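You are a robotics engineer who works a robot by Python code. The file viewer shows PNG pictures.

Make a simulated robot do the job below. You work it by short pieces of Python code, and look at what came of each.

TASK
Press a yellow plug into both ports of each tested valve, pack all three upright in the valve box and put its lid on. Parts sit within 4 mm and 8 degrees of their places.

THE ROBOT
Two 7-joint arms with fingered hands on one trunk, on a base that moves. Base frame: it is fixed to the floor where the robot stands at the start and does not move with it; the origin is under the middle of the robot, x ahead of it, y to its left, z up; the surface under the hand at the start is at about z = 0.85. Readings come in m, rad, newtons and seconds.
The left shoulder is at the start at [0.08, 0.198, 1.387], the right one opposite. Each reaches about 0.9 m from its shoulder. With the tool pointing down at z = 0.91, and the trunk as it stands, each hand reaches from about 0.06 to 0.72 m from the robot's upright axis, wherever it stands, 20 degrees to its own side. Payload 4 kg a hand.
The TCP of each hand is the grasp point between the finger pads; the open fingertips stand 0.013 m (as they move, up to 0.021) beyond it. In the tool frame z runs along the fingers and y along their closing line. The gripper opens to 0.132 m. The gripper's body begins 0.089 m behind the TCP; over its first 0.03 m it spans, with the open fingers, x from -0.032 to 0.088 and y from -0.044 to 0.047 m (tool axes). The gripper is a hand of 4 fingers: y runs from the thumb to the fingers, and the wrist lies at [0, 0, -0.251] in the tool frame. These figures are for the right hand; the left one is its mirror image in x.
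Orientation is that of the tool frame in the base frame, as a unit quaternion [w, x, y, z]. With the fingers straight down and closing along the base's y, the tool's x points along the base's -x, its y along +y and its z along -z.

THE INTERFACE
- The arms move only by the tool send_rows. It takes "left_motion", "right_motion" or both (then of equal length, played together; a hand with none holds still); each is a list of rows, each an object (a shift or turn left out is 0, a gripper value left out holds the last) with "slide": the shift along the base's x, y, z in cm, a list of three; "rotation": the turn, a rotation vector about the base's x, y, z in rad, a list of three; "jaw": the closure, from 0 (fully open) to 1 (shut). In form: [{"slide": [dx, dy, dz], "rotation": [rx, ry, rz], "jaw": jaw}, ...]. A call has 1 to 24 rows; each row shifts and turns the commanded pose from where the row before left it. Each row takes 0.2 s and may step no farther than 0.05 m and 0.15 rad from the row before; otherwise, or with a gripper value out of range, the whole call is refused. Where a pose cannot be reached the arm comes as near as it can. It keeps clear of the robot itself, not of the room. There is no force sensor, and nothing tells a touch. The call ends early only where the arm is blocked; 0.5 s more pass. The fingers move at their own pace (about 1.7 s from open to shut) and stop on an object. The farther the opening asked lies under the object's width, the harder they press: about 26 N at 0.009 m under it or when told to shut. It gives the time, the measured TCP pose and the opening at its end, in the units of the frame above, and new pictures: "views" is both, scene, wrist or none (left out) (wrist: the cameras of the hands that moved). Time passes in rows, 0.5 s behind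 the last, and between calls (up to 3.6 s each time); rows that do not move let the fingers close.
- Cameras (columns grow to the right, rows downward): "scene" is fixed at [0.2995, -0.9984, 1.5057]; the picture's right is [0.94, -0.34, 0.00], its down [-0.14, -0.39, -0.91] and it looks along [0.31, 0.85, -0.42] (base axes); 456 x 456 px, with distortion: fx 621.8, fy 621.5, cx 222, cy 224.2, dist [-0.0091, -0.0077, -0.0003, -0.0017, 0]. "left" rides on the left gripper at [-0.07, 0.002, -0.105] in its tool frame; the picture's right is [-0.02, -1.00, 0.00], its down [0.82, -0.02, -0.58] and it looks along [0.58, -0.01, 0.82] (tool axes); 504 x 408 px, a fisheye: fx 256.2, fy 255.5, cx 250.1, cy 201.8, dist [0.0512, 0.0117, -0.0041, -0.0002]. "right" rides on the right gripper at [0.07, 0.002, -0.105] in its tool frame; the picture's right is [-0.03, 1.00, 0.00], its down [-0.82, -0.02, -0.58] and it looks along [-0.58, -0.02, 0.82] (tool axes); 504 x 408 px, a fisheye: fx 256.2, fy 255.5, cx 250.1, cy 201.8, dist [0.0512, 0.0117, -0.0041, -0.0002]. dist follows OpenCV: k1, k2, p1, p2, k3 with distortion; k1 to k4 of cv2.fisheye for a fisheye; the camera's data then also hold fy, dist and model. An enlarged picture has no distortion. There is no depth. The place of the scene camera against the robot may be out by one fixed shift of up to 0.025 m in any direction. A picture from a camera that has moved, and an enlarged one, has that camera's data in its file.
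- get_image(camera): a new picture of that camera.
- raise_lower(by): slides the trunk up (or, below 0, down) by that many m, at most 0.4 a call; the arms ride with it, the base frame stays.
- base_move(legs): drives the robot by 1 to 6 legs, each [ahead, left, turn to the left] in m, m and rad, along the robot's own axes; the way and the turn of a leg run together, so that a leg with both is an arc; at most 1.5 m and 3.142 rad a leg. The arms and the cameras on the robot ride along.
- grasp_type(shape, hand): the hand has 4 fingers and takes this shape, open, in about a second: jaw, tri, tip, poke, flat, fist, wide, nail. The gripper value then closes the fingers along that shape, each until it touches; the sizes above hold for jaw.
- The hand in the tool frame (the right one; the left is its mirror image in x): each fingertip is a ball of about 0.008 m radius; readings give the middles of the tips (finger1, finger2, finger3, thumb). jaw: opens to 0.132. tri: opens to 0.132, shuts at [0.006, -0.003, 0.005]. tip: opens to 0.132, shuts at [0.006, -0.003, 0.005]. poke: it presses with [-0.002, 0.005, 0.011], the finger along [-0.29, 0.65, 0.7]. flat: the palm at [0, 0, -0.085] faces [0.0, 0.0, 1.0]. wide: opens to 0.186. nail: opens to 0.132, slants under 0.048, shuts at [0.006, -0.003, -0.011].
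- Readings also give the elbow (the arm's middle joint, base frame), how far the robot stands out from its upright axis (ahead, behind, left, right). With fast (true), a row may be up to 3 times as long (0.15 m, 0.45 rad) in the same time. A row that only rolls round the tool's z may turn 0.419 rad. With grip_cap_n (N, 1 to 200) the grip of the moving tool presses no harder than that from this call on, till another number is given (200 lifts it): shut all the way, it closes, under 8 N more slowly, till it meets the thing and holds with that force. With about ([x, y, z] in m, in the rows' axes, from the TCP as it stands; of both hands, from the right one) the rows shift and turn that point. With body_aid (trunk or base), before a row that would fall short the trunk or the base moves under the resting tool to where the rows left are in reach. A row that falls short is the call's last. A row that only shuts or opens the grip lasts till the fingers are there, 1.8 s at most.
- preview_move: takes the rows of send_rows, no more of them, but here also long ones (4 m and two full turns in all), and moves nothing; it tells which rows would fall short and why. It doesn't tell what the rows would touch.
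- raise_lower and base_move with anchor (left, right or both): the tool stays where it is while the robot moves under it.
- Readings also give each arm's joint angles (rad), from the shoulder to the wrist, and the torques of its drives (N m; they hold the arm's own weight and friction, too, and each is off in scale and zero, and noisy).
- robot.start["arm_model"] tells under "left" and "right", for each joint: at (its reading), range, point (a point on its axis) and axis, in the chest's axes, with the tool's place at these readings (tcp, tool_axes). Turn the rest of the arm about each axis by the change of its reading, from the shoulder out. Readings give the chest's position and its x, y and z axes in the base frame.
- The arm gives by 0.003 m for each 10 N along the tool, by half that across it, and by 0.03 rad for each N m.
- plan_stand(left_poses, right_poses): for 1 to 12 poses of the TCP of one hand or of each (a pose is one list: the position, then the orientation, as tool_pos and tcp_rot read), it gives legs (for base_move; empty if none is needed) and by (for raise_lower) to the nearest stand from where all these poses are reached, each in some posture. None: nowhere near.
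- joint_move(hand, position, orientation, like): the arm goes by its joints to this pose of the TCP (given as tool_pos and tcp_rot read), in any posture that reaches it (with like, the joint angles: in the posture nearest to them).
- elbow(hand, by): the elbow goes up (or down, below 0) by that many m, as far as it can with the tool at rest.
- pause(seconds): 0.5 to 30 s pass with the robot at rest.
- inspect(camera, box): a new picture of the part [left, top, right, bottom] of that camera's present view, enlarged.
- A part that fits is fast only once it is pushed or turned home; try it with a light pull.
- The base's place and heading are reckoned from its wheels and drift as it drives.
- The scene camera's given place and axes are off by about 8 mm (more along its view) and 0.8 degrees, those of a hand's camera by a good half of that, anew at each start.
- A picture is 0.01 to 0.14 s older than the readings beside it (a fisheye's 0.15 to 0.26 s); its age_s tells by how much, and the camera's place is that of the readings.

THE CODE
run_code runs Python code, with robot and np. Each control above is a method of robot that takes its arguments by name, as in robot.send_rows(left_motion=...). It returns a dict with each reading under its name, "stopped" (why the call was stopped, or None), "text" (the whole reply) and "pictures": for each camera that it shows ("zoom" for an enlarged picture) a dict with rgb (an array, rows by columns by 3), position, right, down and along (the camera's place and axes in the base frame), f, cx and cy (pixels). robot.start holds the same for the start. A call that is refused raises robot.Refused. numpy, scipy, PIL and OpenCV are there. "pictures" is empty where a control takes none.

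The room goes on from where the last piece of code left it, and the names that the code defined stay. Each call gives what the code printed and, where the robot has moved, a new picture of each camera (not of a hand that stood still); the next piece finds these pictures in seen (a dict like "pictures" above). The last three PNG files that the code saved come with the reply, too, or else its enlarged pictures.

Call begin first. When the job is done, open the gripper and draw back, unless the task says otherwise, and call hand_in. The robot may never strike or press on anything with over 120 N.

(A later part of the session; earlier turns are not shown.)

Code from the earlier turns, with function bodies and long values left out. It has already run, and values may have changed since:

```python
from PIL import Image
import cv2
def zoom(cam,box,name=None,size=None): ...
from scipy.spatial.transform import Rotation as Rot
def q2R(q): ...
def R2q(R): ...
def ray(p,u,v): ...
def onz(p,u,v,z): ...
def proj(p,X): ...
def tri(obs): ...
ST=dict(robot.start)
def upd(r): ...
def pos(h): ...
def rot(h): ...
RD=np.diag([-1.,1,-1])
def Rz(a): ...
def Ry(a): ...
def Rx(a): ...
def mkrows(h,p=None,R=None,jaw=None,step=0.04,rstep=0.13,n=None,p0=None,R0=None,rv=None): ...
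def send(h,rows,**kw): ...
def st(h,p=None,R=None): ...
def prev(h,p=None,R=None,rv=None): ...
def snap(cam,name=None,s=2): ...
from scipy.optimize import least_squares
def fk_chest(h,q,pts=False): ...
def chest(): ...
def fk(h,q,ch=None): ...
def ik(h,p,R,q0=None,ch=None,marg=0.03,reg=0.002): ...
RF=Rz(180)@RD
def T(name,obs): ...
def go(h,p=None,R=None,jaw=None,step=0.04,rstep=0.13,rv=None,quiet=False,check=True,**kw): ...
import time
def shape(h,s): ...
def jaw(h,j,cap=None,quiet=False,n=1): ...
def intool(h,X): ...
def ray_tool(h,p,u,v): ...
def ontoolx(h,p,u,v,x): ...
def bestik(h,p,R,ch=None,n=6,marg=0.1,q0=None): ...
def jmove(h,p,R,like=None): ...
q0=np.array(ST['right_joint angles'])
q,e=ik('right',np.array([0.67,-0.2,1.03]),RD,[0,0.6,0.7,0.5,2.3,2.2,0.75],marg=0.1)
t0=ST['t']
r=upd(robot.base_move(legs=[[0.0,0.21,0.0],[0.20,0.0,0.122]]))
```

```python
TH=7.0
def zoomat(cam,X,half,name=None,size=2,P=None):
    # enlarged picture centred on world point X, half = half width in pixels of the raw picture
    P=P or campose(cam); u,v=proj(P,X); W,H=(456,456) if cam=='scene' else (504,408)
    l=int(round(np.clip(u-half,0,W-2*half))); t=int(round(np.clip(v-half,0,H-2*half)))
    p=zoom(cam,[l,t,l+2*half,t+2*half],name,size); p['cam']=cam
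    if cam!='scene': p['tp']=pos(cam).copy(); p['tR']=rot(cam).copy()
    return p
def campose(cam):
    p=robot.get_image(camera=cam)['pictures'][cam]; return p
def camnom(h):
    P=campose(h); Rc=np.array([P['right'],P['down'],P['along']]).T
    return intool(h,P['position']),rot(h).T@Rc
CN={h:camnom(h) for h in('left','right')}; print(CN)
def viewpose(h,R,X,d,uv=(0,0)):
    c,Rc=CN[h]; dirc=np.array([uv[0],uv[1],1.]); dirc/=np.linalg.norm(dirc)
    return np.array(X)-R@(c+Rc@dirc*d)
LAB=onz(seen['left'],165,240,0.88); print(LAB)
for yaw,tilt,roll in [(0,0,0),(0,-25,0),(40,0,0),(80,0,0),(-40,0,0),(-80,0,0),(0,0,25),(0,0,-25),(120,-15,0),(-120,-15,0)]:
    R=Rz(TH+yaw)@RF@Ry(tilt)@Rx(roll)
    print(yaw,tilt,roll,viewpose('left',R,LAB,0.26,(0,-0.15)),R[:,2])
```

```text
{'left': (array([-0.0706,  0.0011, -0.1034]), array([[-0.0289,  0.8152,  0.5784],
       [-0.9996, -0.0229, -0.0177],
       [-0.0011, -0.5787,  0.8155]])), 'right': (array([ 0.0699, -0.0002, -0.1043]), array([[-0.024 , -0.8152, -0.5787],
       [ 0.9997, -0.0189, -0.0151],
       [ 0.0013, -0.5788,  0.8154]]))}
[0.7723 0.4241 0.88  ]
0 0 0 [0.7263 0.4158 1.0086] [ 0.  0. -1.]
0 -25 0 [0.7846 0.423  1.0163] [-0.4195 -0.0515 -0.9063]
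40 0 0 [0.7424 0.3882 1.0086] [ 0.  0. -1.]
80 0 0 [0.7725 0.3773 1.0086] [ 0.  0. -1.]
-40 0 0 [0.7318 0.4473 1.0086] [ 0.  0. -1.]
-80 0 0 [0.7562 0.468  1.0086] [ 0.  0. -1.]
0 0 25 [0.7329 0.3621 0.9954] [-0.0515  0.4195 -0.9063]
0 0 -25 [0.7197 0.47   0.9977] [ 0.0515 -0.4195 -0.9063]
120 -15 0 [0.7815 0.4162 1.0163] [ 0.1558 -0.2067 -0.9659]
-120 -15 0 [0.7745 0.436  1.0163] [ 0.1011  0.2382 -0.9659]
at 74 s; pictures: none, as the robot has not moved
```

```python
def rest(t=0.5): return upd(robot.pause(seconds=t))
rest(); 
for h in('left','right'): print(camnom(h))
CALL=[]
def calview(h,R,X,d,uv,store):
    p=viewpose(h,R,X,d,uv)
    try: go(h,p,R,quiet=True)
    except RuntimeError as e: print('skip',str(e)[:150]); return
    rest(0.5)
    z=zoomat(h,X,62); z['mount']=camnom(h); store.append(z); st(h)
go('left',[0.62,0.5,1.02],None)
for yaw,tilt,roll,uv in [(0,0,0,(0,-0.15)),(0,-25,0,(0,-0.15)),(40,0,0,(0,0.1)),(80,0,0,(0,-0.15)),(120,-15,0,(0,-0.15)),(60,-15,15,(0,-0.5)),(0,0,25,(0,-0.15)),(0,0,-25,(0,-0.15)),(-40,0,0,(0,-0.4)),(-80,0,0,(0,-0.15)),(-30,-20,-15,(0,0.1))]:
    R=Rz(TH+yaw)@RF@Ry(tilt)@Rx(roll)
    d=0.26
    while viewpose('left',R,LAB,d,uv)[2]<1.0+0.07*abs(R[2,1]): d+=0.005
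    calview('left',R,LAB,d,uv,CALL)
def sheet(ims,name,cols=4,s=252):
    rows=(len(ims)+cols-1)//cols; S=Image.new('RGB',(cols*s,rows*s))
    for i,a in enumerate(ims): S.paste(Image.fromarray(a).resize((s,s),Image.LANCZOS),((i%cols)*s,(i//cols)*s))
    S.save(name)
sheet([z['rgb'] for z in CALL],'a.png')
```

```text
(array([-0.0703,  0.0009, -0.1052]), array([[-0.026 ,  0.8147,  0.5793],
       [-0.9997, -0.0219, -0.0138],
       [ 0.0014, -0.5795,  0.815 ]]))
(array([ 0.0701,  0.0015, -0.1068]), array([[-0.0241, -0.8157, -0.5781],
       [ 0.9997, -0.0208, -0.0125],
       [-0.0018, -0.5781,  0.8159]]))
left pos [0.6202 0.5009 1.0218] open 0.1320 J [ 0.08 -0.44  1.22  1.23  1.14 -2.68 -0.52] perr [0.2 0.9 1.8]
left pos [0.7258 0.4152 1.0086] open 0.1320 J [-0.15  0.02  0.97  0.93  0.96 -2.46 -0.46]
left pos [0.7849 0.4247 1.0159] open 0.1320 J [-0.11  1.12  0.08  0.24  0.91 -2.33 -0.59]
left pos [0.6862 0.3259 1.0045] open 0.1320 J [-0.36 -0.22  1.34  0.69  0.82 -2.28  0.32]
left pos [0.7729 0.3787 1.0094] open 0.1320 J [-0.22  0.2   1.13  0.39  0.72 -2.12  0.78]
left pos [0.7804 0.4152 1.0146] open 0.1320 J [-0.04  0.01  1.28  0.46  0.85 -1.94  1.22]
skip not moved: left hand would fall short: row 8, 9 (row 8: the arm is stretched; short by 0.011 m and 0.122 rad; no clear posture reaches the last pose f
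left pos [0.7153 0.3428 1.0313] open 0.1320 J [-0.51  0.16  1.06  0.55  0.64 -2.58 -0.13]
left pos [0.6986 0.4834 1.0289] open 0.1320 J [ 0.24 -0.11  1.2   0.75  1.41 -2.46 -0.71]
left pos [0.7809 0.4157 1.0318] open 0.1320 J [-0.15  0.3   0.8   0.78  0.93 -2.43 -1.19]
left pos [0.7558 0.4694 1.0073] open 0.1320 J [-0.04  0.25  0.67  1.01  0.99 -2.5  -1.95]
left pos [0.7174 0.4737 1.0184] open 0.1320 J [ 0.01  0.51  0.89  0.18  1.17 -2.66 -0.93]
at 101 s; pictures: scene, left, a.png
```

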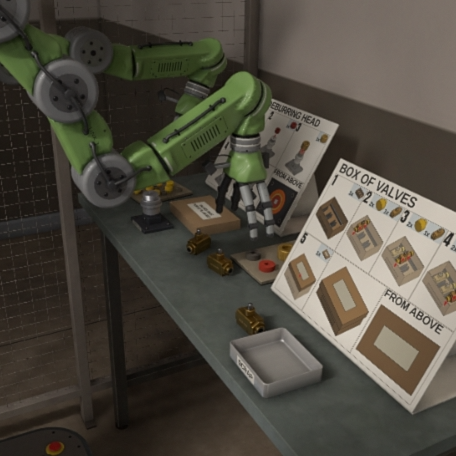

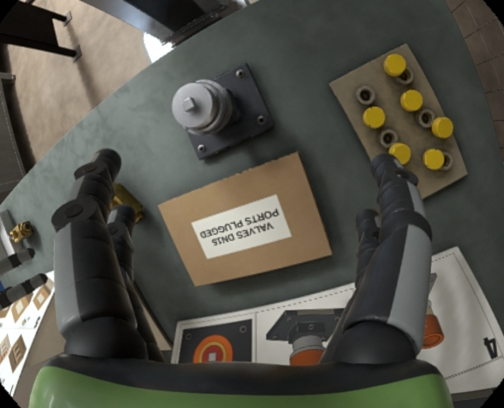

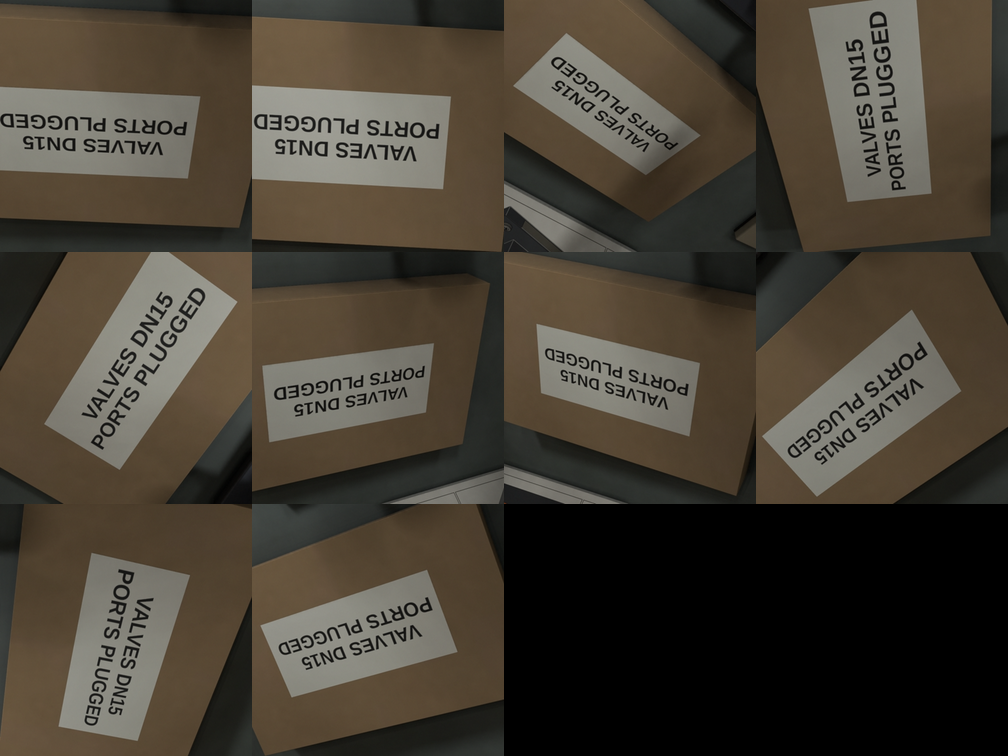

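```python
print(np.array([z['mount'][0] for z in CALL])*1000)
RFt=Rz(TH)@RF; RDt=Rz(TH)@RD
go('left',[0.60,0.60,1.0],RFt)
CALR=[]
go('right',[0.73,0.2,1.0],RDt)
for yaw,tilt,roll,uv in [(0,0,0,(0.15,-0.15)),(0,0,-25,(0,-0.15)),(40,0,0,(0,0.1)),(80,0,0,(0,-0.15)),(80,20,0,(0,-0.15)),(120,0,0,(0,0.0)),(60,-15,-15,(0,-0.1)),(20,-15,-15,(0,-0.4)),(-30,0,-25,(0,-0.15)),(-60,-15,-20,(0,-0.15)),(0,15,-15,(0,0.1))]:
    R=Rz(TH+yaw)@RD@Ry(tilt)@Rx(roll)
    d=0.26
    while viewpose('right',R,LAB,d,uv)[2]<1.0+0.07*abs(R[2,1]): d+=0.005
    print(yaw,tilt,roll,viewpose('right',R,LAB,d,uv),R[:,2])
```

```text
[[ -68.9669    3.1205 -104.7261]
 [ -69.8514    4.2265 -104.1809]
 [ -69.157     1.0017 -105.0318]
 [ -70.6133    0.7615 -103.7992]
 [ -69.7524    3.0843 -104.7451]
 [ -68.4555    1.7638 -106.5639]
 [ -68.857     2.0408 -105.0194]
 [ -69.0341    1.0332 -102.1979]
 [ -70.7589    1.1285 -103.8495]
 [ -68.7361    1.5929 -104.6348]]
left pos [0.5997 0.5981 0.9996] open 0.1320 J [ 0.34 -0.51  1.43  0.92  0.86 -2.33 -1.05] perr [-0.3 -1.9 -0.4] rerr [-0.01  0.23  0.11]
Traceback (most recent call last):
  File "code26", line 6, in <module>
    go('right',[0.73,0.2,1.0],RDt)
    ~~^^^^^^^^^^^^^^^^^^^^^^^^^^^^
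  File "code11", line 16, in go
    raise RuntimeError('not moved: '+t)
RuntimeError: not moved: right hand would fall short: row 1, 2 (row 1: joint 3, 6 at its end (1 is at the shoulder); short by 0.029 m and 0.0 rad; another posture of the arm reaches the last pose; with body_aid the robot looks for a place from which the rows are in reach)
right fingertips at the last pose, as now bent (base frame): [[0.703, 0.271, 0.995], [0.739, 0.276, 0.995], [0.757, 0.129, 0.995], [0.721, 0.124, 0.995]]
at 102 s; pictures: scene, left
```

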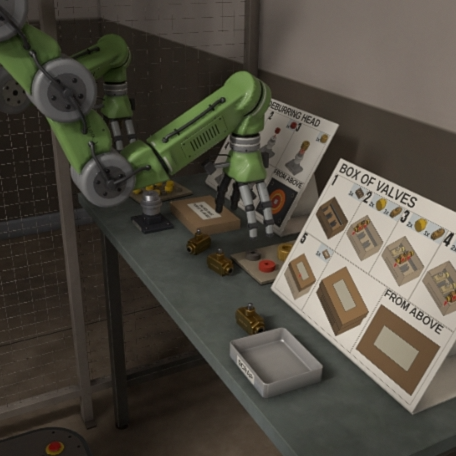

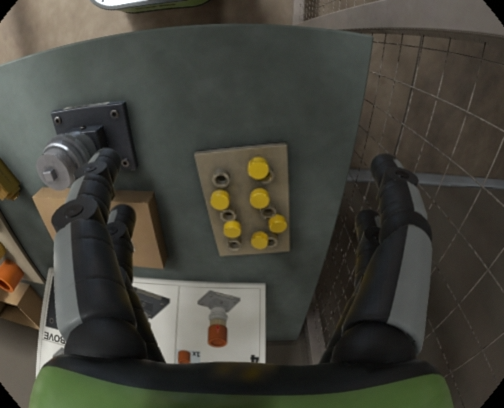

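```python
go('right',[0.76,0.22,0.99],RDt)
LAB=np.array([0.772,0.41,0.88])
for yaw,tilt,roll,uv in [(0,0,0,(0.15,-0.15)),(0,0,25,(0,-0.15)),(40,0,0,(0,0.1)),(80,0,0,(0,-0.15)),(80,-20,0,(0,-0.15)),(120,0,0,(0,0.0)),(60,15,15,(0,-0.1)),(20,15,15,(0,-0.4)),(-30,0,25,(0,-0.15)),(-60,15,20,(0,-0.15)),(0,-15,15,(0,0.1))]:
    R=Rz(TH+yaw)@RD@Ry(tilt)@Rx(roll)
    d=0.26
    while viewpose('right',R,LAB,d,uv)[2]<1.0+0.07*abs(R[2,1]): d+=0.005
    p=viewpose('right',R,LAB,d,uv)
    print(yaw,tilt,roll,p,R[:,2],'wrist',p-0.251*R[:,2])
```

```text
right pos [0.7586 0.2191 0.9917] open 0.1319 J [-0.26  0.67 -0.35  1.69  1.98  2.7   0.68] perr [-1.4 -0.9  1.7] rerr [-0.34 -0.14  0.11]
0 0 0 [0.7295 0.3697 1.0052] [ 0.  0. -1.] wrist [0.7295 0.3697 1.2562]
0 0 25 [0.6957 0.4756 1.0305] [ 0.0515 -0.4195 -0.9063] wrist [0.6828 0.5809 1.258 ]
40 0 0 [0.6815 0.3206 1.0018] [ 0.  0. -1.] wrist [0.6815 0.3206 1.2528]
80 0 0 [0.7662 0.3628 1.0077] [ 0.  0. -1.] wrist [0.7662 0.3628 1.2587]
80 -20 0 [0.7628 0.3039 1.0009] [ 0.0179  0.3416 -0.9397] wrist [0.7583 0.2182 1.2367]
120 0 0 [0.8239 0.3338 1.004 ] [ 0.  0. -1.] wrist [0.8239 0.3338 1.255 ]
60 15 15 [0.7247 0.397  1.0218] [ 0.1406 -0.3313 -0.933 ] wrist [0.6894 0.4802 1.256 ]
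20 15 15 [0.7938 0.4679 1.0205] [-0.1053 -0.3441 -0.933 ] wrist [0.8202 0.5542 1.2547]
-30 0 25 [0.7388 0.505  1.0305] [-0.1651 -0.389  -0.9063] wrist [0.7802 0.6026 1.258 ]
-60 15 20 [0.8027 0.4575 1.0255] [-0.4195 -0.0116 -0.9077] wrist [0.908  0.4604 1.2533]
0 -15 15 [0.5232 0.4398 1.0176] [ 0.2797 -0.2264 -0.933 ] wrist [0.453  0.4966 1.2518]
at 104 s; pictures: scene, right
```

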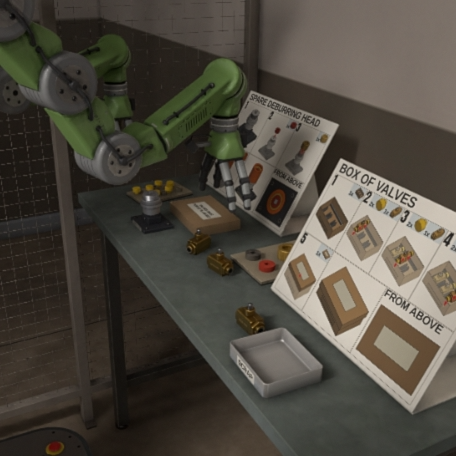

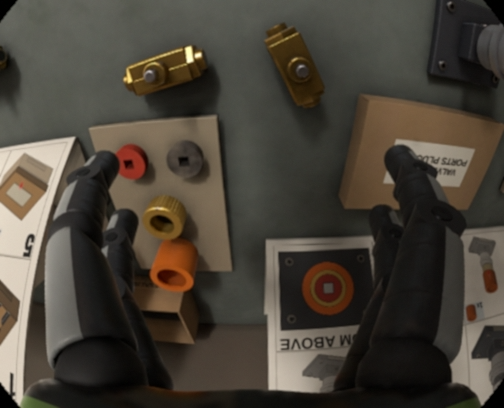

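```python
for yaw,tilt,roll,uv in [(0,0,0,(0.15,-0.15)),(0,0,-25,(0,-0.15)),(-30,0,-25,(0.1,-0.15)),(-55,0,-30,(0.1,-0.15)),(20,15,-15,(0,-0.15)),(40,0,0,(0,0.1)),(80,0,0,(0,-0.15)),(80,-20,0,(0,-0.15)),(120,0,20,(0,-0.15)),(150,0,25,(0,-0.15)),(60,0,-15,(0,-0.4))]:
    R=Rz(TH+yaw)@RD@Ry(tilt)@Rx(roll)
    d=0.26
    while viewpose('right',R,LAB,d,uv)[2]<1.0+0.07*abs(R[2,1]): d+=0.005
    p=viewpose('right',R,LAB,d,uv); w=p-0.251*R[:,2]
    print(yaw,tilt,roll,p,'wrist',w)
    if w[1]<0.42 and p[0]<0.84: calview('right',R,LAB,d,uv,CALR)
sheet([z['rgb'] for z in CALR],'a.png')
```

```text
0 0 0 [0.7295 0.3697 1.0052] wrist [0.7295 0.3697 1.2562]
right pos [0.732  0.3704 1.0056] open 0.1319 J [-0.55  0.81 -0.27  1.42  2.11  2.56  1.09]
0 0 -25 [0.715  0.3369 1.0297] wrist [0.7279 0.2316 1.2572]
right pos [0.7131 0.3377 1.0275] open 0.1319 J [-0.32  0.56 -0.2   1.79  2.57  2.56  1.07]
-30 0 -25 [0.664  0.3463 1.0314] wrist [0.6225 0.2486 1.2589]
right pos [0.6626 0.3457 1.032 ] open 0.1319 J [-0.47  0.34 -0.14  2.1   2.42  2.48  1.72]
-55 0 -30 [0.6239 0.3891 1.0366] wrist [0.5306 0.3051 1.2539]
right pos [0.6252 0.39   1.0371] open 0.1319 J [-0.76  0.26 -0.13  2.2   2.23  2.28  2.42]
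20 15 -15 [0.7725 0.3743 1.0218] wrist [0.8579 0.3449 1.2559]
right pos [0.7743 0.373  1.0208] open 0.1319 J [-0.39  1.26 -0.27  0.61  2.55  2.35  0.82]
40 0 0 [0.6815 0.3206 1.0018] wrist [0.6815 0.3206 1.2528]
right pos [0.6796 0.321  1.    ] open 0.1319 J [-0.53  0.7  -0.48  1.85  1.84  2.87  0.1 ]
80 0 0 [0.7662 0.3628 1.0077] wrist [0.7662 0.3628 1.2587]
right pos [0.7666 0.3608 1.009 ] open 0.1319 J [-0.49  0.95 -0.4   1.33  2.24  2.39 -0.24]
80 -20 0 [0.7628 0.3039 1.0009] wrist [0.7583 0.2182 1.2367]
right pos [0.7612 0.3045 1.0011] open 0.1319 J [-0.26  0.66 -0.34  1.7   2.59  2.35 -0.32]
120 0 20 [0.7638 0.3247 1.028 ] wrist [0.6953 0.273  1.2639]
right pos [0.7655 0.3249 1.0279] open 0.1319 J [-0.42  0.59 -0.29  1.85  2.37  2.26 -0.9 ]
150 0 25 [0.8052 0.315  1.0305] wrist [0.7638 0.2174 1.258 ]
right pos [0.8054 0.3149 1.03  ] open 0.1319 J [-0.26  0.68 -0.28  1.7   2.68  2.2  -1.45]
60 0 -15 [0.8091 0.404  1.0239] wrist [0.8689 0.3786 1.2663]
skip not moved: right hand would fall short: row 12, 13 (row 12: the arm is stretched; short by 0.005 m and 0.087 rad; no clear posture reaches the last po
at 127 s; pictures: scene, right, a.png
```

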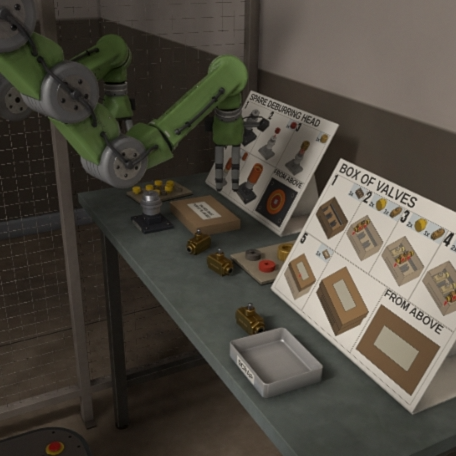

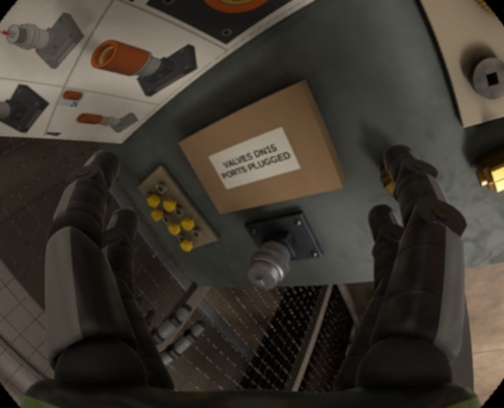

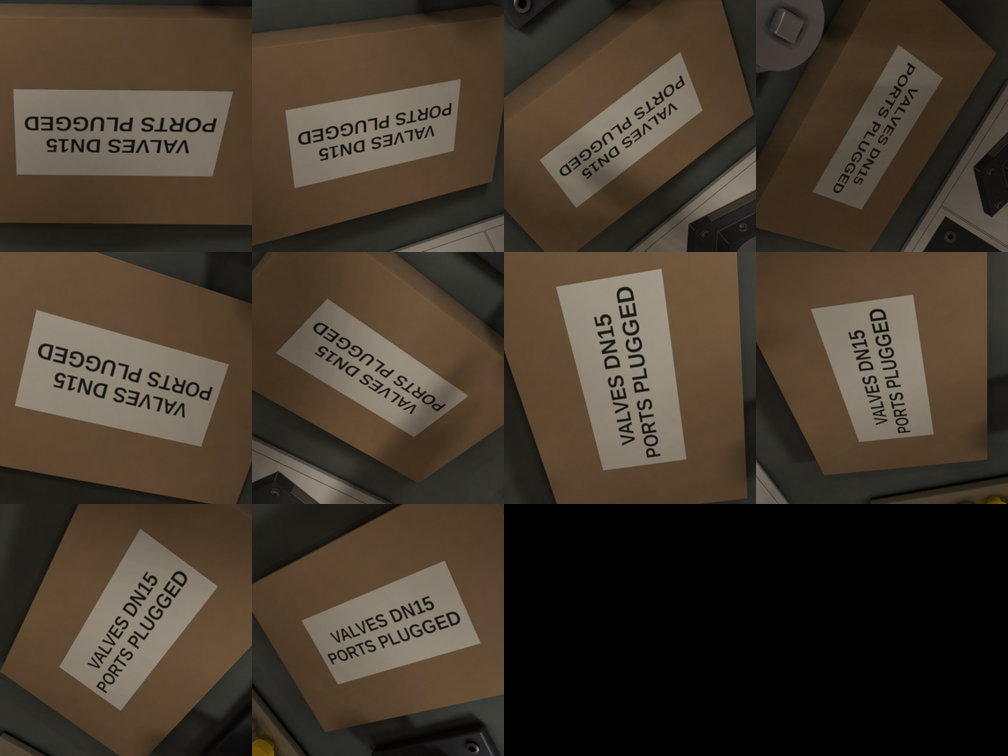

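```python
def ortho(p,C,w,h,res,ang=TH,z=None):
    a=np.radians(ang); ex=np.array([np.sin(a),-np.cos(a),0]); ey=np.array([-np.cos(a),-np.sin(a),0])
    W,H=int(w/res),int(h/res); gx,gy=np.meshgrid((np.arange(W)-W/2)*res,(np.arange(H)-H/2)*res)
    X=np.array(C)+gx[...,None]*ex+gy[...,None]*ey
    uv=proj(p,X.reshape(-1,3)).reshape(H,W,2).astype(np.float32)
    im=cv2.remap(p['rgb'],uv[...,0],uv[...,1],cv2.INTER_CUBIC)
    ok=(uv[...,0]>1)&(uv[...,1]>1)&(uv[...,0]<p['rgb'].shape[1]-2)&(uv[...,1]<p['rgb'].shape[0]-2)
    return im,X,ok
ALL=CALL+CALR
orts=[ortho(z,LAB,0.15,0.09,0.00025) for z in ALL]
def prep(im):
    g=cv2.cvtColor(im,cv2.COLOR_RGB2GRAY).astype(np.float32)+3; g=np.log(g); return cv2.GaussianBlur(g,(0,0),1.2)-cv2.GaussianBlur(g,(0,0),8)
ref=prep(orts[10][0])
Image.fromarray(np.vstack([np.hstack([orts[i][0] for i in (0,2,5)]),np.hstack([orts[i][0] for i in (10,13,19)])])).save('a.png')
obs=[]
# text patches in the reference
g=cv2.cvtColor(orts[10][0],cv2.COLOR_RGB2GRAY); 
pts=[(x,y) for x in range(170,440,40) for y in (160,200)]
tx=ref[120:240,140:460]
for i,(im,X,ok) in enumerate(orts):
    f=prep(im); m=cv2.matchTemplate(f,tx,cv2.TM_CCOEFF_NORMED); _,mx,_,loc=cv2.minMaxLoc(m)
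    Wm=np.array([[1,0,loc[0]],[0,1,loc[1]],[0,0,1]],np.float32)
    cc,Wm=cv2.findTransformECC(tx,f,Wm,cv2.MOTION_HOMOGRAPHY,(3,100,1e-6),ok.astype(np.uint8),1)
    o=[]
    for (x,y) in [(20,15),(300,15),(20,105),(300,105)]:
        q=Wm@np.array([x,y,1.]); q=q[:2]/q[2]
        Xw=X[0,0]+(X[0,1]-X[0,0])*q[0]+(X[1,0]-X[0,0])*q[1]
        o.append(proj(ALL[i],Xw))
    obs.append(np.array(o)); print(i,round(mx,2),round(cc,3),loc)
```

```text
0 0.64 0.998 (151, 105)
1 0.56 0.996 (149, 100)
2 0.69 0.999 (142, 113)
3 0.65 0.997 (130, 111)
4 0.57 0.995 (127, 115)
5 0.74 0.999 (151, 106)
6 0.6 0.999 (131, 113)
7 0.58 0.997 (154, 107)
8 0.58 0.996 (140, 121)
9 0.55 0.998 (143, 109)
10 1.0 1.0 (140, 120)
11 0.94 0.998 (135, 121)
12 0.96 0.995 (138, 119)
13 0.98 0.991 (140, 117)
14 0.98 0.999 (139, 119)
15 0.98 0.997 (143, 121)
16 0.98 0.999 (142, 122)
17 0.98 0.993 (147, 123)
18 0.95 0.998 (151, 127)
19 0.91 0.997 (161, 119)
at 127 s; pictures: a.png
```

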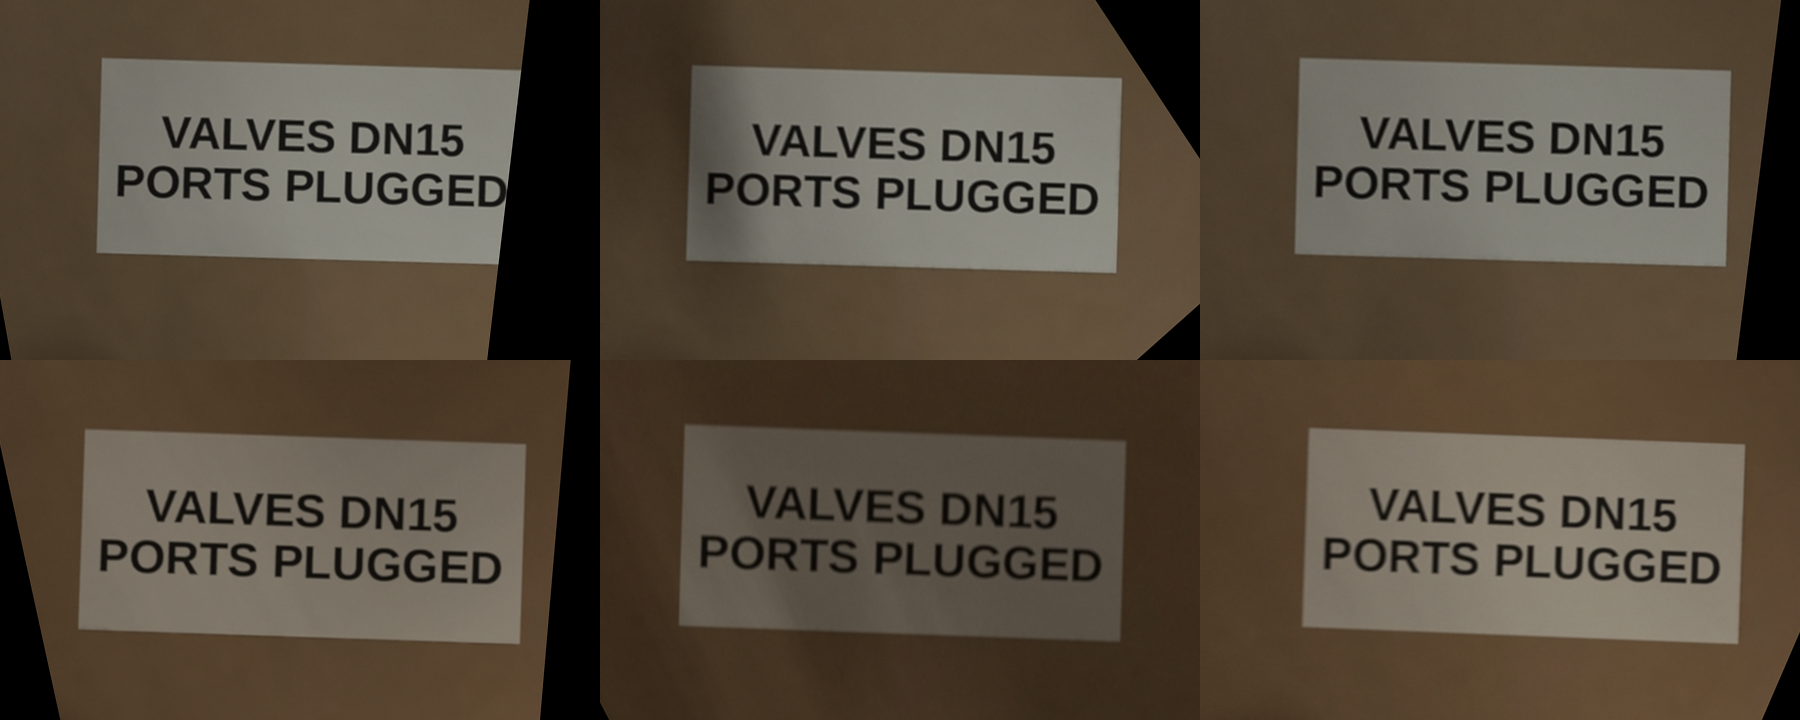

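```python
def Rc_of(p): return np.array([p['right'],p['down'],p['along']]).T
def withpose(p,c,Rc):
    q=dict(p); q['position']=c; q['right']=Rc[:,0]; q['down']=Rc[:,1]; q['along']=Rc[:,2]; return q
def orthon(M):
    U,_,Vt=np.linalg.svd(M); return U@Vt
MN={}
for h,L in (('left',CALL),('right',CALR)):
    MN[h]=(np.mean([z['mount'][0] for z in L],0),orthon(np.mean([z['mount'][1] for z in L],0))); print(MN[h])
MN['left']=(np.array([-0.07,0.002,-0.105]),MN['left'][1]); MN['right']=(np.array([0.07,0.002,-0.105]),MN['right'][1])
def basepose(z,w):
    # w=0: the picture's own pose; w=1: from the TCP reading
    c1=np.array(z['position']); R1=orthon(Rc_of(z)); m=MN[z['cam']]
    c2=z['tp']+z['tR']@m[0]; R2=z['tR']@m[1]
    return c1*(1-w)+c2*w, orthon(R1*(1-w)+R2*w)
def solve(w,off=False):
    BP=[basepose(z,w) for z in ALL]
    def f(x):
        X=np.c_[x[:8].reshape(4,2),np.full(4,x[8])]; res=[]
        for z,(c,R),o in zip(ALL,BP,obs):
            k=9 if z['cam']=='left' else 15
            cc=c+R@x[k:k+3]+(x[21:24] if (off and z['cam']=='right') else 0); RR=R@Rot.from_rotvec(x[k+3:k+6]).as_matrix()
            d=np.linalg.norm(X.mean(0)-cc)
            e=(proj(withpose(z,cc,RR),X)-o)/z['f']*d*1000
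            m=e.mean(0); res+=list(m/0.6)+list(((e-m)/0.12).ravel())
        pri=np.r_[x[9:12]/0.004,x[12:15]/0.007,x[15:18]/0.004,x[18:21]/0.007,x[21:24]/0.003]
        return np.r_[res,pri]
    X0=np.array([onz(ALL[10],*o,0.88) for o in obs[10]])
    s=least_squares(f,np.r_[X0[:,:2].ravel(),0.88,np.zeros(15)])
    r=s.fun[:-15].reshape(-1,10); sd=np.sqrt(np.diag(np.linalg.inv(s.jac.T@s.jac)))
    print('w',w,'rms mean mm',np.sqrt((r[:10,:2]**2).mean())*0.6,np.sqrt((r[10:,:2]**2).mean())*0.6,'shape',np.sqrt((r[:,2:]**2).mean())*0.12,'z',s.x[8])
    print(' L',s.x[9:12]*1000,np.degrees(s.x[12:15]),'\n R',s.x[15:18]*1000,np.degrees(s.x[18:21]),s.x[21:]*1000,'\n sd',sd[8]*1000,sd[9:12]*1000,np.degrees(sd[12:15]))
    return s.x
for w in (0,0.5,1): xs=solve(w)
xs=solve(0,True)
```

```text
(array([-0.0694,  0.002 , -0.1045]), array([[-0.0257,  0.8156,  0.5781],
       [-0.9997, -0.0214, -0.0142],
       [ 0.0008, -0.5782,  0.8159]]))
(array([ 0.0701,  0.0018, -0.1061]), array([[-0.0255, -0.8161, -0.5774],
       [ 0.9997, -0.0208, -0.0148],
       [ 0.0001, -0.5776,  0.8164]]))
w 0 rms mean mm 0.824259887614955 0.6313625561179987 shape 0.0743396157767262 z 0.8757783340593316
 L [ 3.2351 -2.1764 -6.2836] [ 0.1457 -0.4074  0.1922] 
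 R [ 0.1308 -3.139   3.2848] [-0.289  -0.3111 -0.2326] [0. 0. 0.] 
 sd 0.40418907831271805 [0.5109 0.4887 0.8569] [0.0927 0.1107 0.1295]
w 0.5 rms mean mm 0.6001365046542179 0.4491118151341046 shape 0.03908564014441477 z 0.8755983069471136
 L [ 3.6993 -2.5944 -5.9184] [ 0.0377 -0.4525  0.1332] 
 R [-0.2876 -2.697   2.9491] [-0.2757 -0.2405 -0.2505] [0. 0. 0.] 
 sd 0.4039239199888973 [0.5108 0.4885 0.8571] [0.0927 0.1107 0.1292]
w 1 rms mean mm 0.857144346280418 0.5767434125087475 shape 0.05468788598598735 z 0.8754283309732449
 L [ 4.1693 -3.0052 -5.5435] [-0.0683 -0.4993  0.0755] 
 R [-0.7105 -2.2567  2.6249] [-0.2628 -0.169  -0.2665] [0. 0. 0.] 
 sd 0.4036586315772864 [0.5105 0.4882 0.8572] [0.0927 0.1107 0.1289]
w 0 rms mean mm 0.7789836207379964 0.5532232445850855 shape 0.06665828544085073 z 0.8747712847465091
 L [ 3.3196 -2.5774 -5.2714] [ 0.1319 -0.3938  0.1597] 
 R [ 0.0368 -2.3938  1.4591] [-0.3229 -0.2924 -0.2327] [ 0.705   1.0616 -3.0615] 
 sd 0.6080378218450909 [0.5367 0.5353 0.9203] [0.0931 0.1137 0.1336]
at 127 s; pictures: none, as the robot has not moved
```

```python
xs=solve(0.5)
COR={'left':xs[9:15].copy(),'right':xs[15:21].copy()}
def mount(h):
    c,R=MN[h]; return c+R@COR[h][:3],R@Rot.from_rotvec(COR[h][3:]).as_matrix()
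print(mount('left'),mount('right'))
def fix(z):
    # corrected picture in the world frame; also best tool pose
    h=z['cam']; c,R=basepose(z,0.5); tR=R@MN[h][1].T; tp=c-tR@MN[h][0]
    m=mount(h); q=withpose(z,tp+tR@m[0],tR@m[1]); q['TP']=tp; q['TR']=tR; q['raw']={k:z[k] for k in('position','right','down','along')}; return q
def intoolpic(z):
    return withpose(z,*mount(z['cam']))
def pic(h,name=None,s=2):
    p=snap(h,name,s); p['cam']=h; p['tp']=pos(h).copy(); p['tR']=rot(h).copy(); return fix(p)
def zpic(h,X,half,name=None,size=2,P=None):
    P=P or pic(h); return fix(zoomat(h,X,half,name,size,P))
go('right',[0.76,0.2,1.0],Rz(TH+60)@RD)
go('right',[0.755,0.08,0.985],RDt)
P=pic('left'); TC=onz(P,246,200,0.868); print(TC)
PV=[]
for yaw,tilt,roll,uv in [(0,0,0,(0,-0.1)),(0,-25,0,(0,-0.1)),(60,0,0,(0,-0.1)),(100,15,0,(0,-0.1)),(-50,0,0,(0,-0.1))]:
    R=Rz(TH+yaw)@RF@Ry(tilt)@Rx(roll); d=0.18
    while viewpose('left',R,TC,d,uv)[2]<0.95: d+=0.005
    p=viewpose('left',R,TC,d,uv); print(yaw,tilt,p,'wrist',p-0.251*R[:,2],'cam',p+R@MN['left'][0])
```

```text
w 0.5 rms mean mm 0.6001365046542179 0.4491118151341046 shape 0.03908564014441477 z 0.8755983069471136
 L [ 3.6993 -2.5944 -5.9184] [ 0.0377 -0.4525  0.1332] 
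 R [-0.2876 -2.697   2.9491] [-0.2757 -0.2405 -0.2505] [0. 0. 0.] 
 sd 0.4039239199888973 [0.5108 0.4885 0.8571] [0.0927 0.1107 0.1292]
(array([-0.0756, -0.0016, -0.1083]), array([[-0.0192,  0.816 ,  0.5777],
       [-0.9998, -0.0191, -0.0063],
       [ 0.0059, -0.5777,  0.8162]])) (array([ 0.0705,  0.0017, -0.101 ]), array([[-0.0244, -0.8134, -0.5812],
       [ 0.9997, -0.0163, -0.0191],
       [ 0.0061, -0.5815,  0.8135]]))
right pos [0.7593 0.2    1.0006] open 0.1319 J [-0.22  0.62 -0.25  1.7   1.83  2.88 -0.56] perr [-0.7  0.   0.6] rerr [ 0.1   0.06 -0.  ]
right pos [0.7555 0.0808 0.9837] open 0.1319 J [ 0.02  0.51 -0.25  1.81  1.83  2.88  0.23] perr [ 0.5  0.8 -1.3] rerr [ 0.13 -0.22  0.11]
[0.6909 0.6092 0.868 ]
0 0 [0.6557 0.6026 0.9514] wrist [0.6557 0.6026 1.2024] cam [0.5865 0.5921 1.0564]
0 -25 [0.6945 0.6074 0.9537] wrist [0.7997 0.6203 1.1812] cam [0.6758 0.6031 1.0785]
60 0 [0.679  0.5754 0.9514] wrist [0.679  0.5754 1.2024] cam [0.6535 0.5102 1.0564]
100 15 [0.7128 0.5462 0.95  ] wrist [0.7317 0.484  1.1925] cam [0.7424 0.4561 1.0333]
-50 0 [0.6633 0.6319 0.9514] wrist [0.6633 0.6319 1.2024] cam [0.6107 0.6781 1.0564]
at 133 s; pictures: scene, right
```

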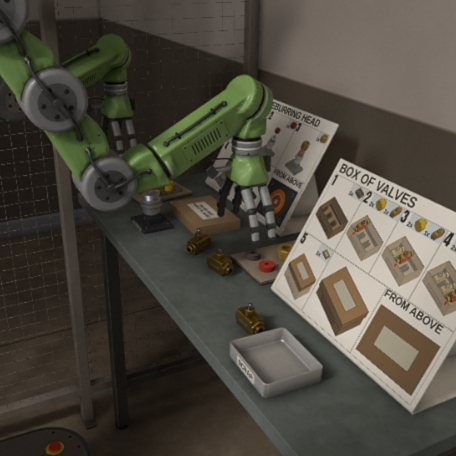

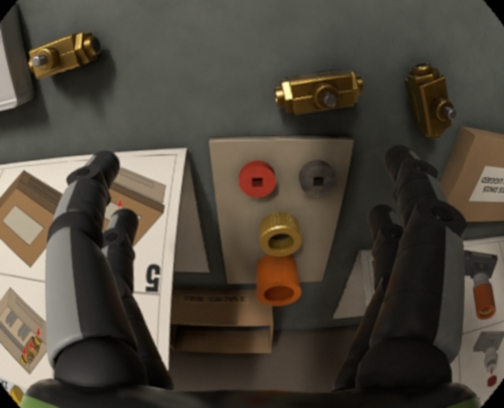

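```python
for yaw,tilt,roll,uv in [(-50,0,0,(0,-0.1)),(0,0,0,(0,-0.1)),(0,-25,0,(0,-0.1)),(60,0,0,(0,-0.1)),(100,15,0,(0,-0.1))]:
    R=Rz(TH+yaw)@RF@Ry(tilt)@Rx(roll); d=0.18
    while viewpose('left',R,TC,d,uv)[2]<0.95: d+=0.005
    go('left',viewpose('left',R,TC,d,uv),R); rest()
    PV.append(zpic('left',TC,85))
sheet([z['rgb'] for z in PV[:4]],'a.png',2,504); sheet([PV[4]['rgb']],'b.png',1,1008)
```

```text
left pos [0.6635 0.6321 0.9496] open 0.1320 J [ 0.35 -0.03  0.88  0.95  0.81 -2.25 -1.98] perr [ 0.2  0.2 -1.8] rerr [-0.32  0.13  0.08]
left pos [0.6553 0.6041 0.9513] open 0.1320 J [ 0.3  -0.18  1.08  0.88  0.78 -2.21 -1.08] perr [-0.4  1.5 -0.1] rerr [ 0.12 -0.11 -0.  ]
left pos [0.6959 0.6061 0.9552] open 0.1320 J [ 0.22  0.65  0.56  0.22  0.79 -2.36 -0.92] perr [ 1.4 -1.3  1.5] rerr [-0.21 -0.14 -0.02]
left pos [0.6773 0.572  0.9502] open 0.1320 J [ 0.21 -0.2   1.29  0.58  0.69 -2.05 -0.04] perr [-1.7 -3.4 -1.2] rerr [-0.09  0.35 -0.1 ]
left pos [0.7125 0.5475 0.9492] open 0.1320 J [-0.   -0.03  1.22  0.39  0.4  -1.99  0.82] perr [-0.3  1.3 -0.8] rerr [ 0.03  0.03 -0.34]
at 146 s; pictures: scene, left, a.png, b.png
```

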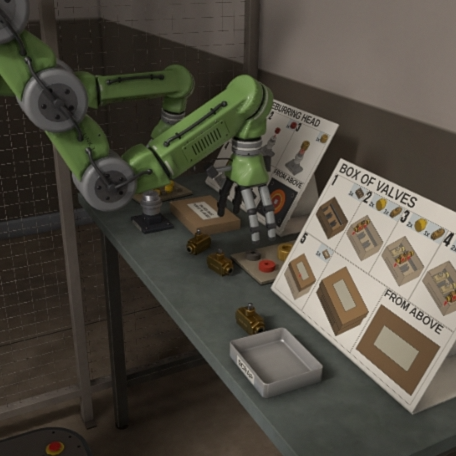

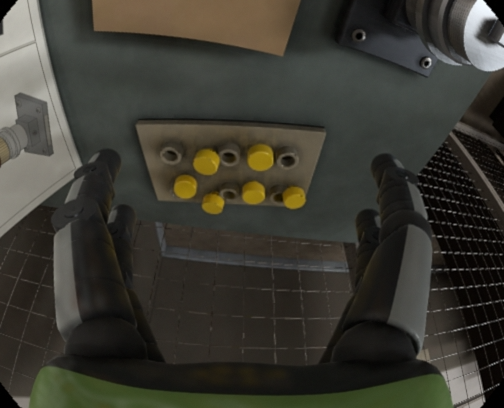

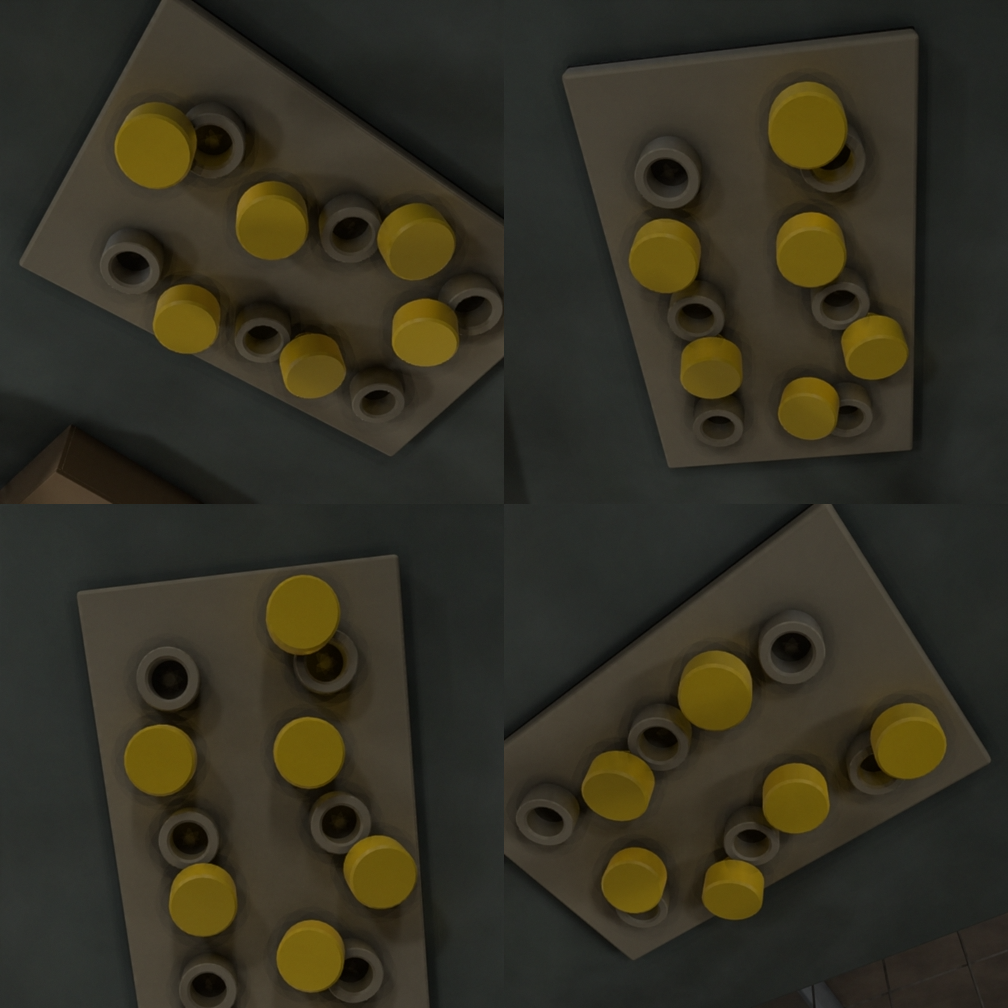

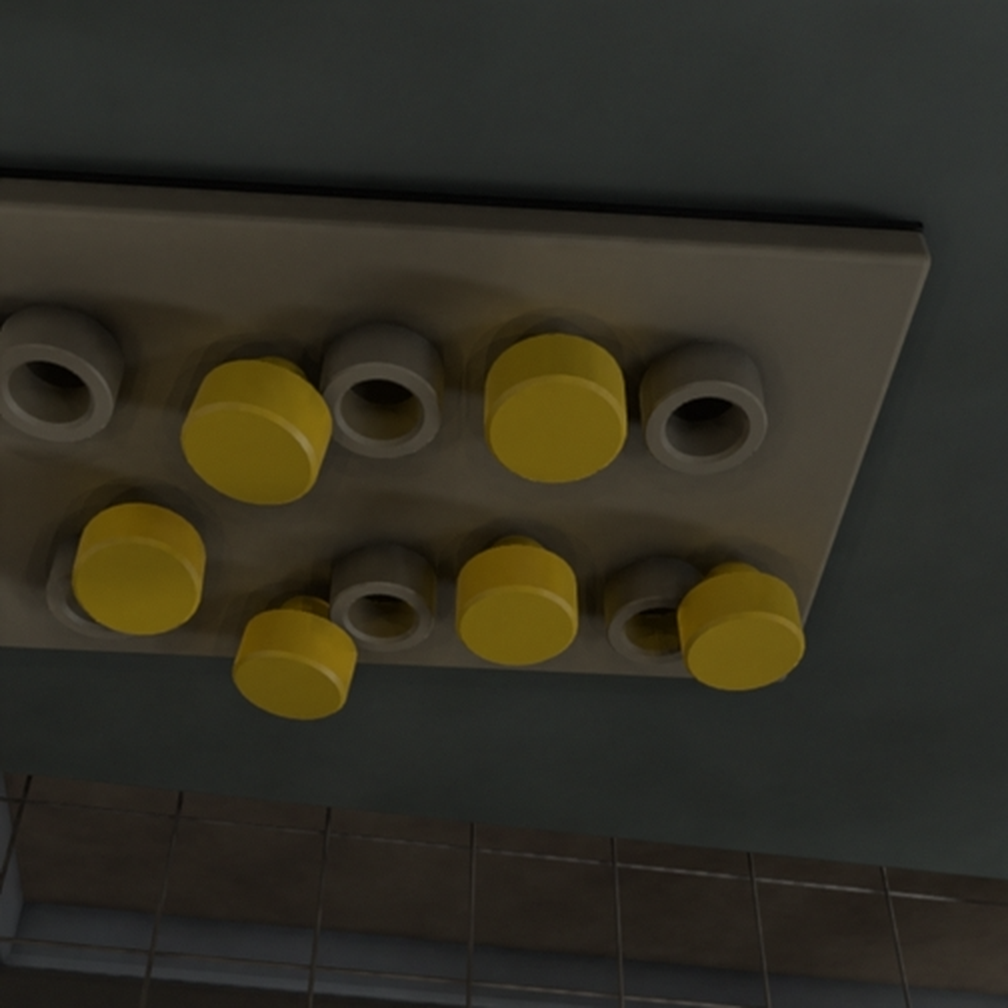

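```python
from scipy.spatial import ConvexHull
from scipy import ndimage as ndi
def yellowness(rgb):
    a=cv2.GaussianBlur(rgb.astype(np.float32),(0,0),0.8); return (a[...,0]+a[...,1])/2-a[...,2]
def ycontour(p,thr=None):
    y=yellowness(p['rgb']); thr=thr or 45
    big=cv2.resize(y,None,fx=2,fy=2,interpolation=cv2.INTER_CUBIC)
    cs,_=cv2.findContours((big>thr).astype(np.uint8),cv2.RETR_EXTERNAL,cv2.CHAIN_APPROX_NONE)
    cs=[(c[:,0]+0.5)/2-0.5 for c in cs if len(c)>120]
    return cs
ANG=np.linspace(0,2*np.pi,48,endpoint=False)
def basis(a):
    a=a/np.linalg.norm(a); t=np.cross(a,[0,1,0.]) if abs(a[1])<0.9 else np.cross(a,[1,0,0.]); t/=np.linalg.norm(t); return a,t,np.cross(a,t)
def ring(c,a,r):
    a,t,b=basis(a); return c+r*(np.cos(ANG)[:,None]*t+np.sin(ANG)[:,None]*b)
def sdhull(V,pts):
    eq=ConvexHull(V).equations; return (pts@eq[:,:2].T+eq[:,2]).max(1)
PD=dict(r=0.010,h=0.010,rs=0.005,ls=0.009,ch=0.0007)
def plug_parts(c,a,D):
    # c: centre of the head, a: unit axis from shank to top
    top=c+a*D['h']/2; bot=c-a*D['h']/2; ch=D['ch']
    H=np.vstack([ring(top,a,D['r']-ch),ring(top-a*ch,a,D['r']),ring(bot+a*ch,a,D['r']),ring(bot,a,D['r']-ch)])
    S=np.vstack([ring(bot,a,D['rs']),ring(bot-a*(D['ls']-0.001),a,D['rs']),ring(bot-a*D['ls'],a,D['rs']-0.001)])
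    return H,S
def plug_sd(p,c,a,D,pts):
    H,S=plug_parts(c,a,D); return np.minimum(sdhull(proj(p,H),pts),sdhull(proj(p,S),pts))
def axis_of(t): 
    a=np.array([t[0],t[1],1.]); return a/np.linalg.norm(a)
init=[onz(PV[2],u,v-504,0.872) for u,v in [(303,614),(309,752),(380,872),(310,957),(160,760),(203,899)]]
CS=[np.vstack(ycontour(p))[::3] for p in PV]
asg=[]
for p,c in zip(PV,CS):
    ctr=proj(p,np.array(init)-[0,0,0.004]); d=np.linalg.norm(c[:,None]-ctr[None],axis=2); k=d.argmin(1); asg.append([c[(k==i)&(d.min(1)<65)] for i in range(6)])
def f(x):
    D=dict(PD,r=x[30],h=x[31]); res=[]
    for j,p in enumerate(PV):
        sh=x[32+2*j:34+2*j]
        for i in range(6):
            res.append(plug_sd(p,x[5*i:5*i+3],axis_of(x[5*i+3:5*i+5]),D,asg[j][i]+sh))
    return np.r_[np.concatenate(res),x[32:]/2.5*3]
x0=np.r_[np.concatenate([np.r_[c-[0,0,0.004],0,0] for c in init]),0.01,0.01,np.zeros(10)]
t0=time.time(); s=least_squares(f,x0,loss='soft_l1',f_scale=0.5,x_scale=np.r_[np.tile([.001,.001,.001,.1,.1],6),.001,.001,np.ones(10)*3],max_nfev=20)
print(time.time()-t0,np.median(abs(s.fun)),s.x[30:])
PL=[(s.x[5*i:5*i+3].copy(),axis_of(s.x[5*i+3:5*i+5])) for i in range(6)]
for c,a in PL: print(c,a,np.degrees(np.arccos(a[2])))
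```

```text
51.9692485332489 0.25710360124008313 [ 0.0105  0.0102  1.1539 -0.6488 -0.7685  0.2571 -4.4583 -3.6233  0.0699 -0.6153  0.1826 -1.1777]
[0.6442 0.6159 0.8734] [-0.024  -0.0197  0.9995] 1.777946933903664
[0.6831 0.6239 0.8714] [ 0.0074 -0.0123  0.9999] 0.8197991831208122
[0.7169 0.6518 0.8718] [0.0681 0.0596 0.9959] 5.192333811218069
[0.7471 0.6347 0.872 ] [-0.0609 -0.183   0.9812] 11.119342256617275
[0.6916 0.5798 0.8715] [ 0.0068 -0.0107  0.9999] 0.7259663736644522
[0.7335 0.5981 0.872 ] [0.0964 0.0445 0.9943] 6.093661312280825
at 146 s; pictures: none, as the robot has not moved
```

```python
v0=[(130,263),(262,339),(377,399),(212,143),(351,232),(473,306)]
v1=[(668,174),(697,316),(718,428),None,(840,305),None]
v2=[(167,678),(188,839),(207,987),(326,663),(340,823),(354,973)]
v4=[(707,425),(381,410),(52,393),(660,628),(380,613),None]
SK=[]
for i in range(6):
    o=[(PV[0],*v0[i]),(PV[2],v2[i][0],v2[i][1]-504)]
    if v1[i]: o.append((PV[1],v1[i][0]-504,v1[i][1]))
    if v4[i]: o.append((PV[4],v4[i][0]/2,v4[i][1]/2))
    SK.append(T('sock%d'%i,o))
T('tray corner',[(PV[0],21,264),(PV[1],563-504,78),(PV[2],78,594-504),(PV[4],930/2,260/2)])
T('tray corner foot',[(PV[1],569-504,66),(PV[4],921/2,222/2)])
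T('tray corner2',[(PV[0],393,456),(PV[1],669-504,467),(PV[3],None,None)][:2])
import matplotlib; matplotlib.use('Agg'); import matplotlib.pyplot as plt
fig,ax=plt.subplots(figsize=(7,7))
for i,(c,a) in enumerate(PL): ax.add_patch(plt.Circle((-c[1],c[0]),0.0105,color='gold')); ax.text(-c[1],c[0],str(i))
for c in SK: ax.add_patch(plt.Circle((-c[1],c[0]),0.0095,fill=False))
ax.set_xlim(-0.69,-0.53); ax.set_ylim(0.61,0.78); ax.set_aspect(1); ax.grid(); fig.savefig('a.png')
```

```text
sock0 [0.6669 0.5792 0.8669] [0.5 1.4 0.5 0.5]
sock1 [0.716  0.5917 0.8679] [0.8 1.1 0.6 0.1]
sock2 [0.7647 0.6041 0.868 ] [1.  0.9 0.6 0.1]
sock3 [0.6557 0.6263 0.8678] [0.7 1.5 0.9]
sock4 [0.7044 0.6385 0.8674] [0.8 1.  0.3 0. ]
sock5 [0.7534 0.6517 0.8665] [0.9 0.9]
tray corner [0.6455 0.5472 0.8583] [0.4 0.2 1.4 0.8]
tray corner foot [0.6445 0.5465 0.8491] [0.1 0.1]
tray corner2 [0.8012 0.5861 0.8572] [0.3 0.3]
Traceback (most recent call last):
  File "code34", line 15, in <module>
    import matplotlib; matplotlib.use('Agg'); import matplotlib.pyplot as plt
    ^^^^^^^^^^^^^^^^^
ModuleNotFoundError: No module named 'matplotlib'
at 146 s; pictures: none, as the robot has not moved
```

```python
go('left',[0.66,0.58,0.98],RFt)
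P=pic('right'); VB=onz(P,320,92,0.868); VA=onz(P,62,55,0.868); VC=onz(P,430,100,0.868); print(VA,VB,VC)
VV=[]
for yaw,tilt,roll,uv in [(0,0,0,(0,-0.2)),(0,25,0,(0,-0.2)),(60,0,0,(0,-0.1)),(100,-20,0,(0,-0.1)),(-60,0,0,(0,-0.1))]:
    R=Rz(TH+yaw)@RD@Ry(tilt)@Rx(roll); d=0.16
    while viewpose('right',R,VB,d,uv)[2]<0.94: d+=0.005
    p=viewpose('right',R,VB,d,uv); print(yaw,tilt,p,'wrist',p-0.251*R[:,2],'cam',p+R@MN['right'][0])
```

```text
left pos [0.6602 0.5793 0.9796] open 0.1320 J [ 0.24 -0.27  1.31  0.73  0.79 -2.22 -1.02] perr [ 0.2 -0.7 -0.4] rerr [-0.11 -0.01  0.11]
[ 0.6951 -0.0966  0.868 ] [0.7198 0.135  0.868 ] [0.704  0.2448 0.868 ]
0 0 [0.71   0.1362 0.9418] wrist [0.71   0.1362 1.1928] cam [0.6403 0.1297 1.0468]
0 25 [0.7419 0.1402 0.9439] wrist [0.8472 0.1531 1.1714] cam [0.7227 0.1398 1.0686]
60 0 [0.7048 0.1072 0.9418] wrist [0.7048 0.1072 1.1928] cam [0.6756 0.0435 1.0468]
100 -20 [0.7383 0.0634 0.9428] wrist [ 0.7634 -0.0186  1.1787] cam [ 0.7661 -0.0344  1.0175]
-60 0 [0.7031 0.1619 0.9418] wrist [0.7031 0.1619 1.1928] cam [0.6626 0.219  1.0468]
at 149 s; pictures: scene, left
```

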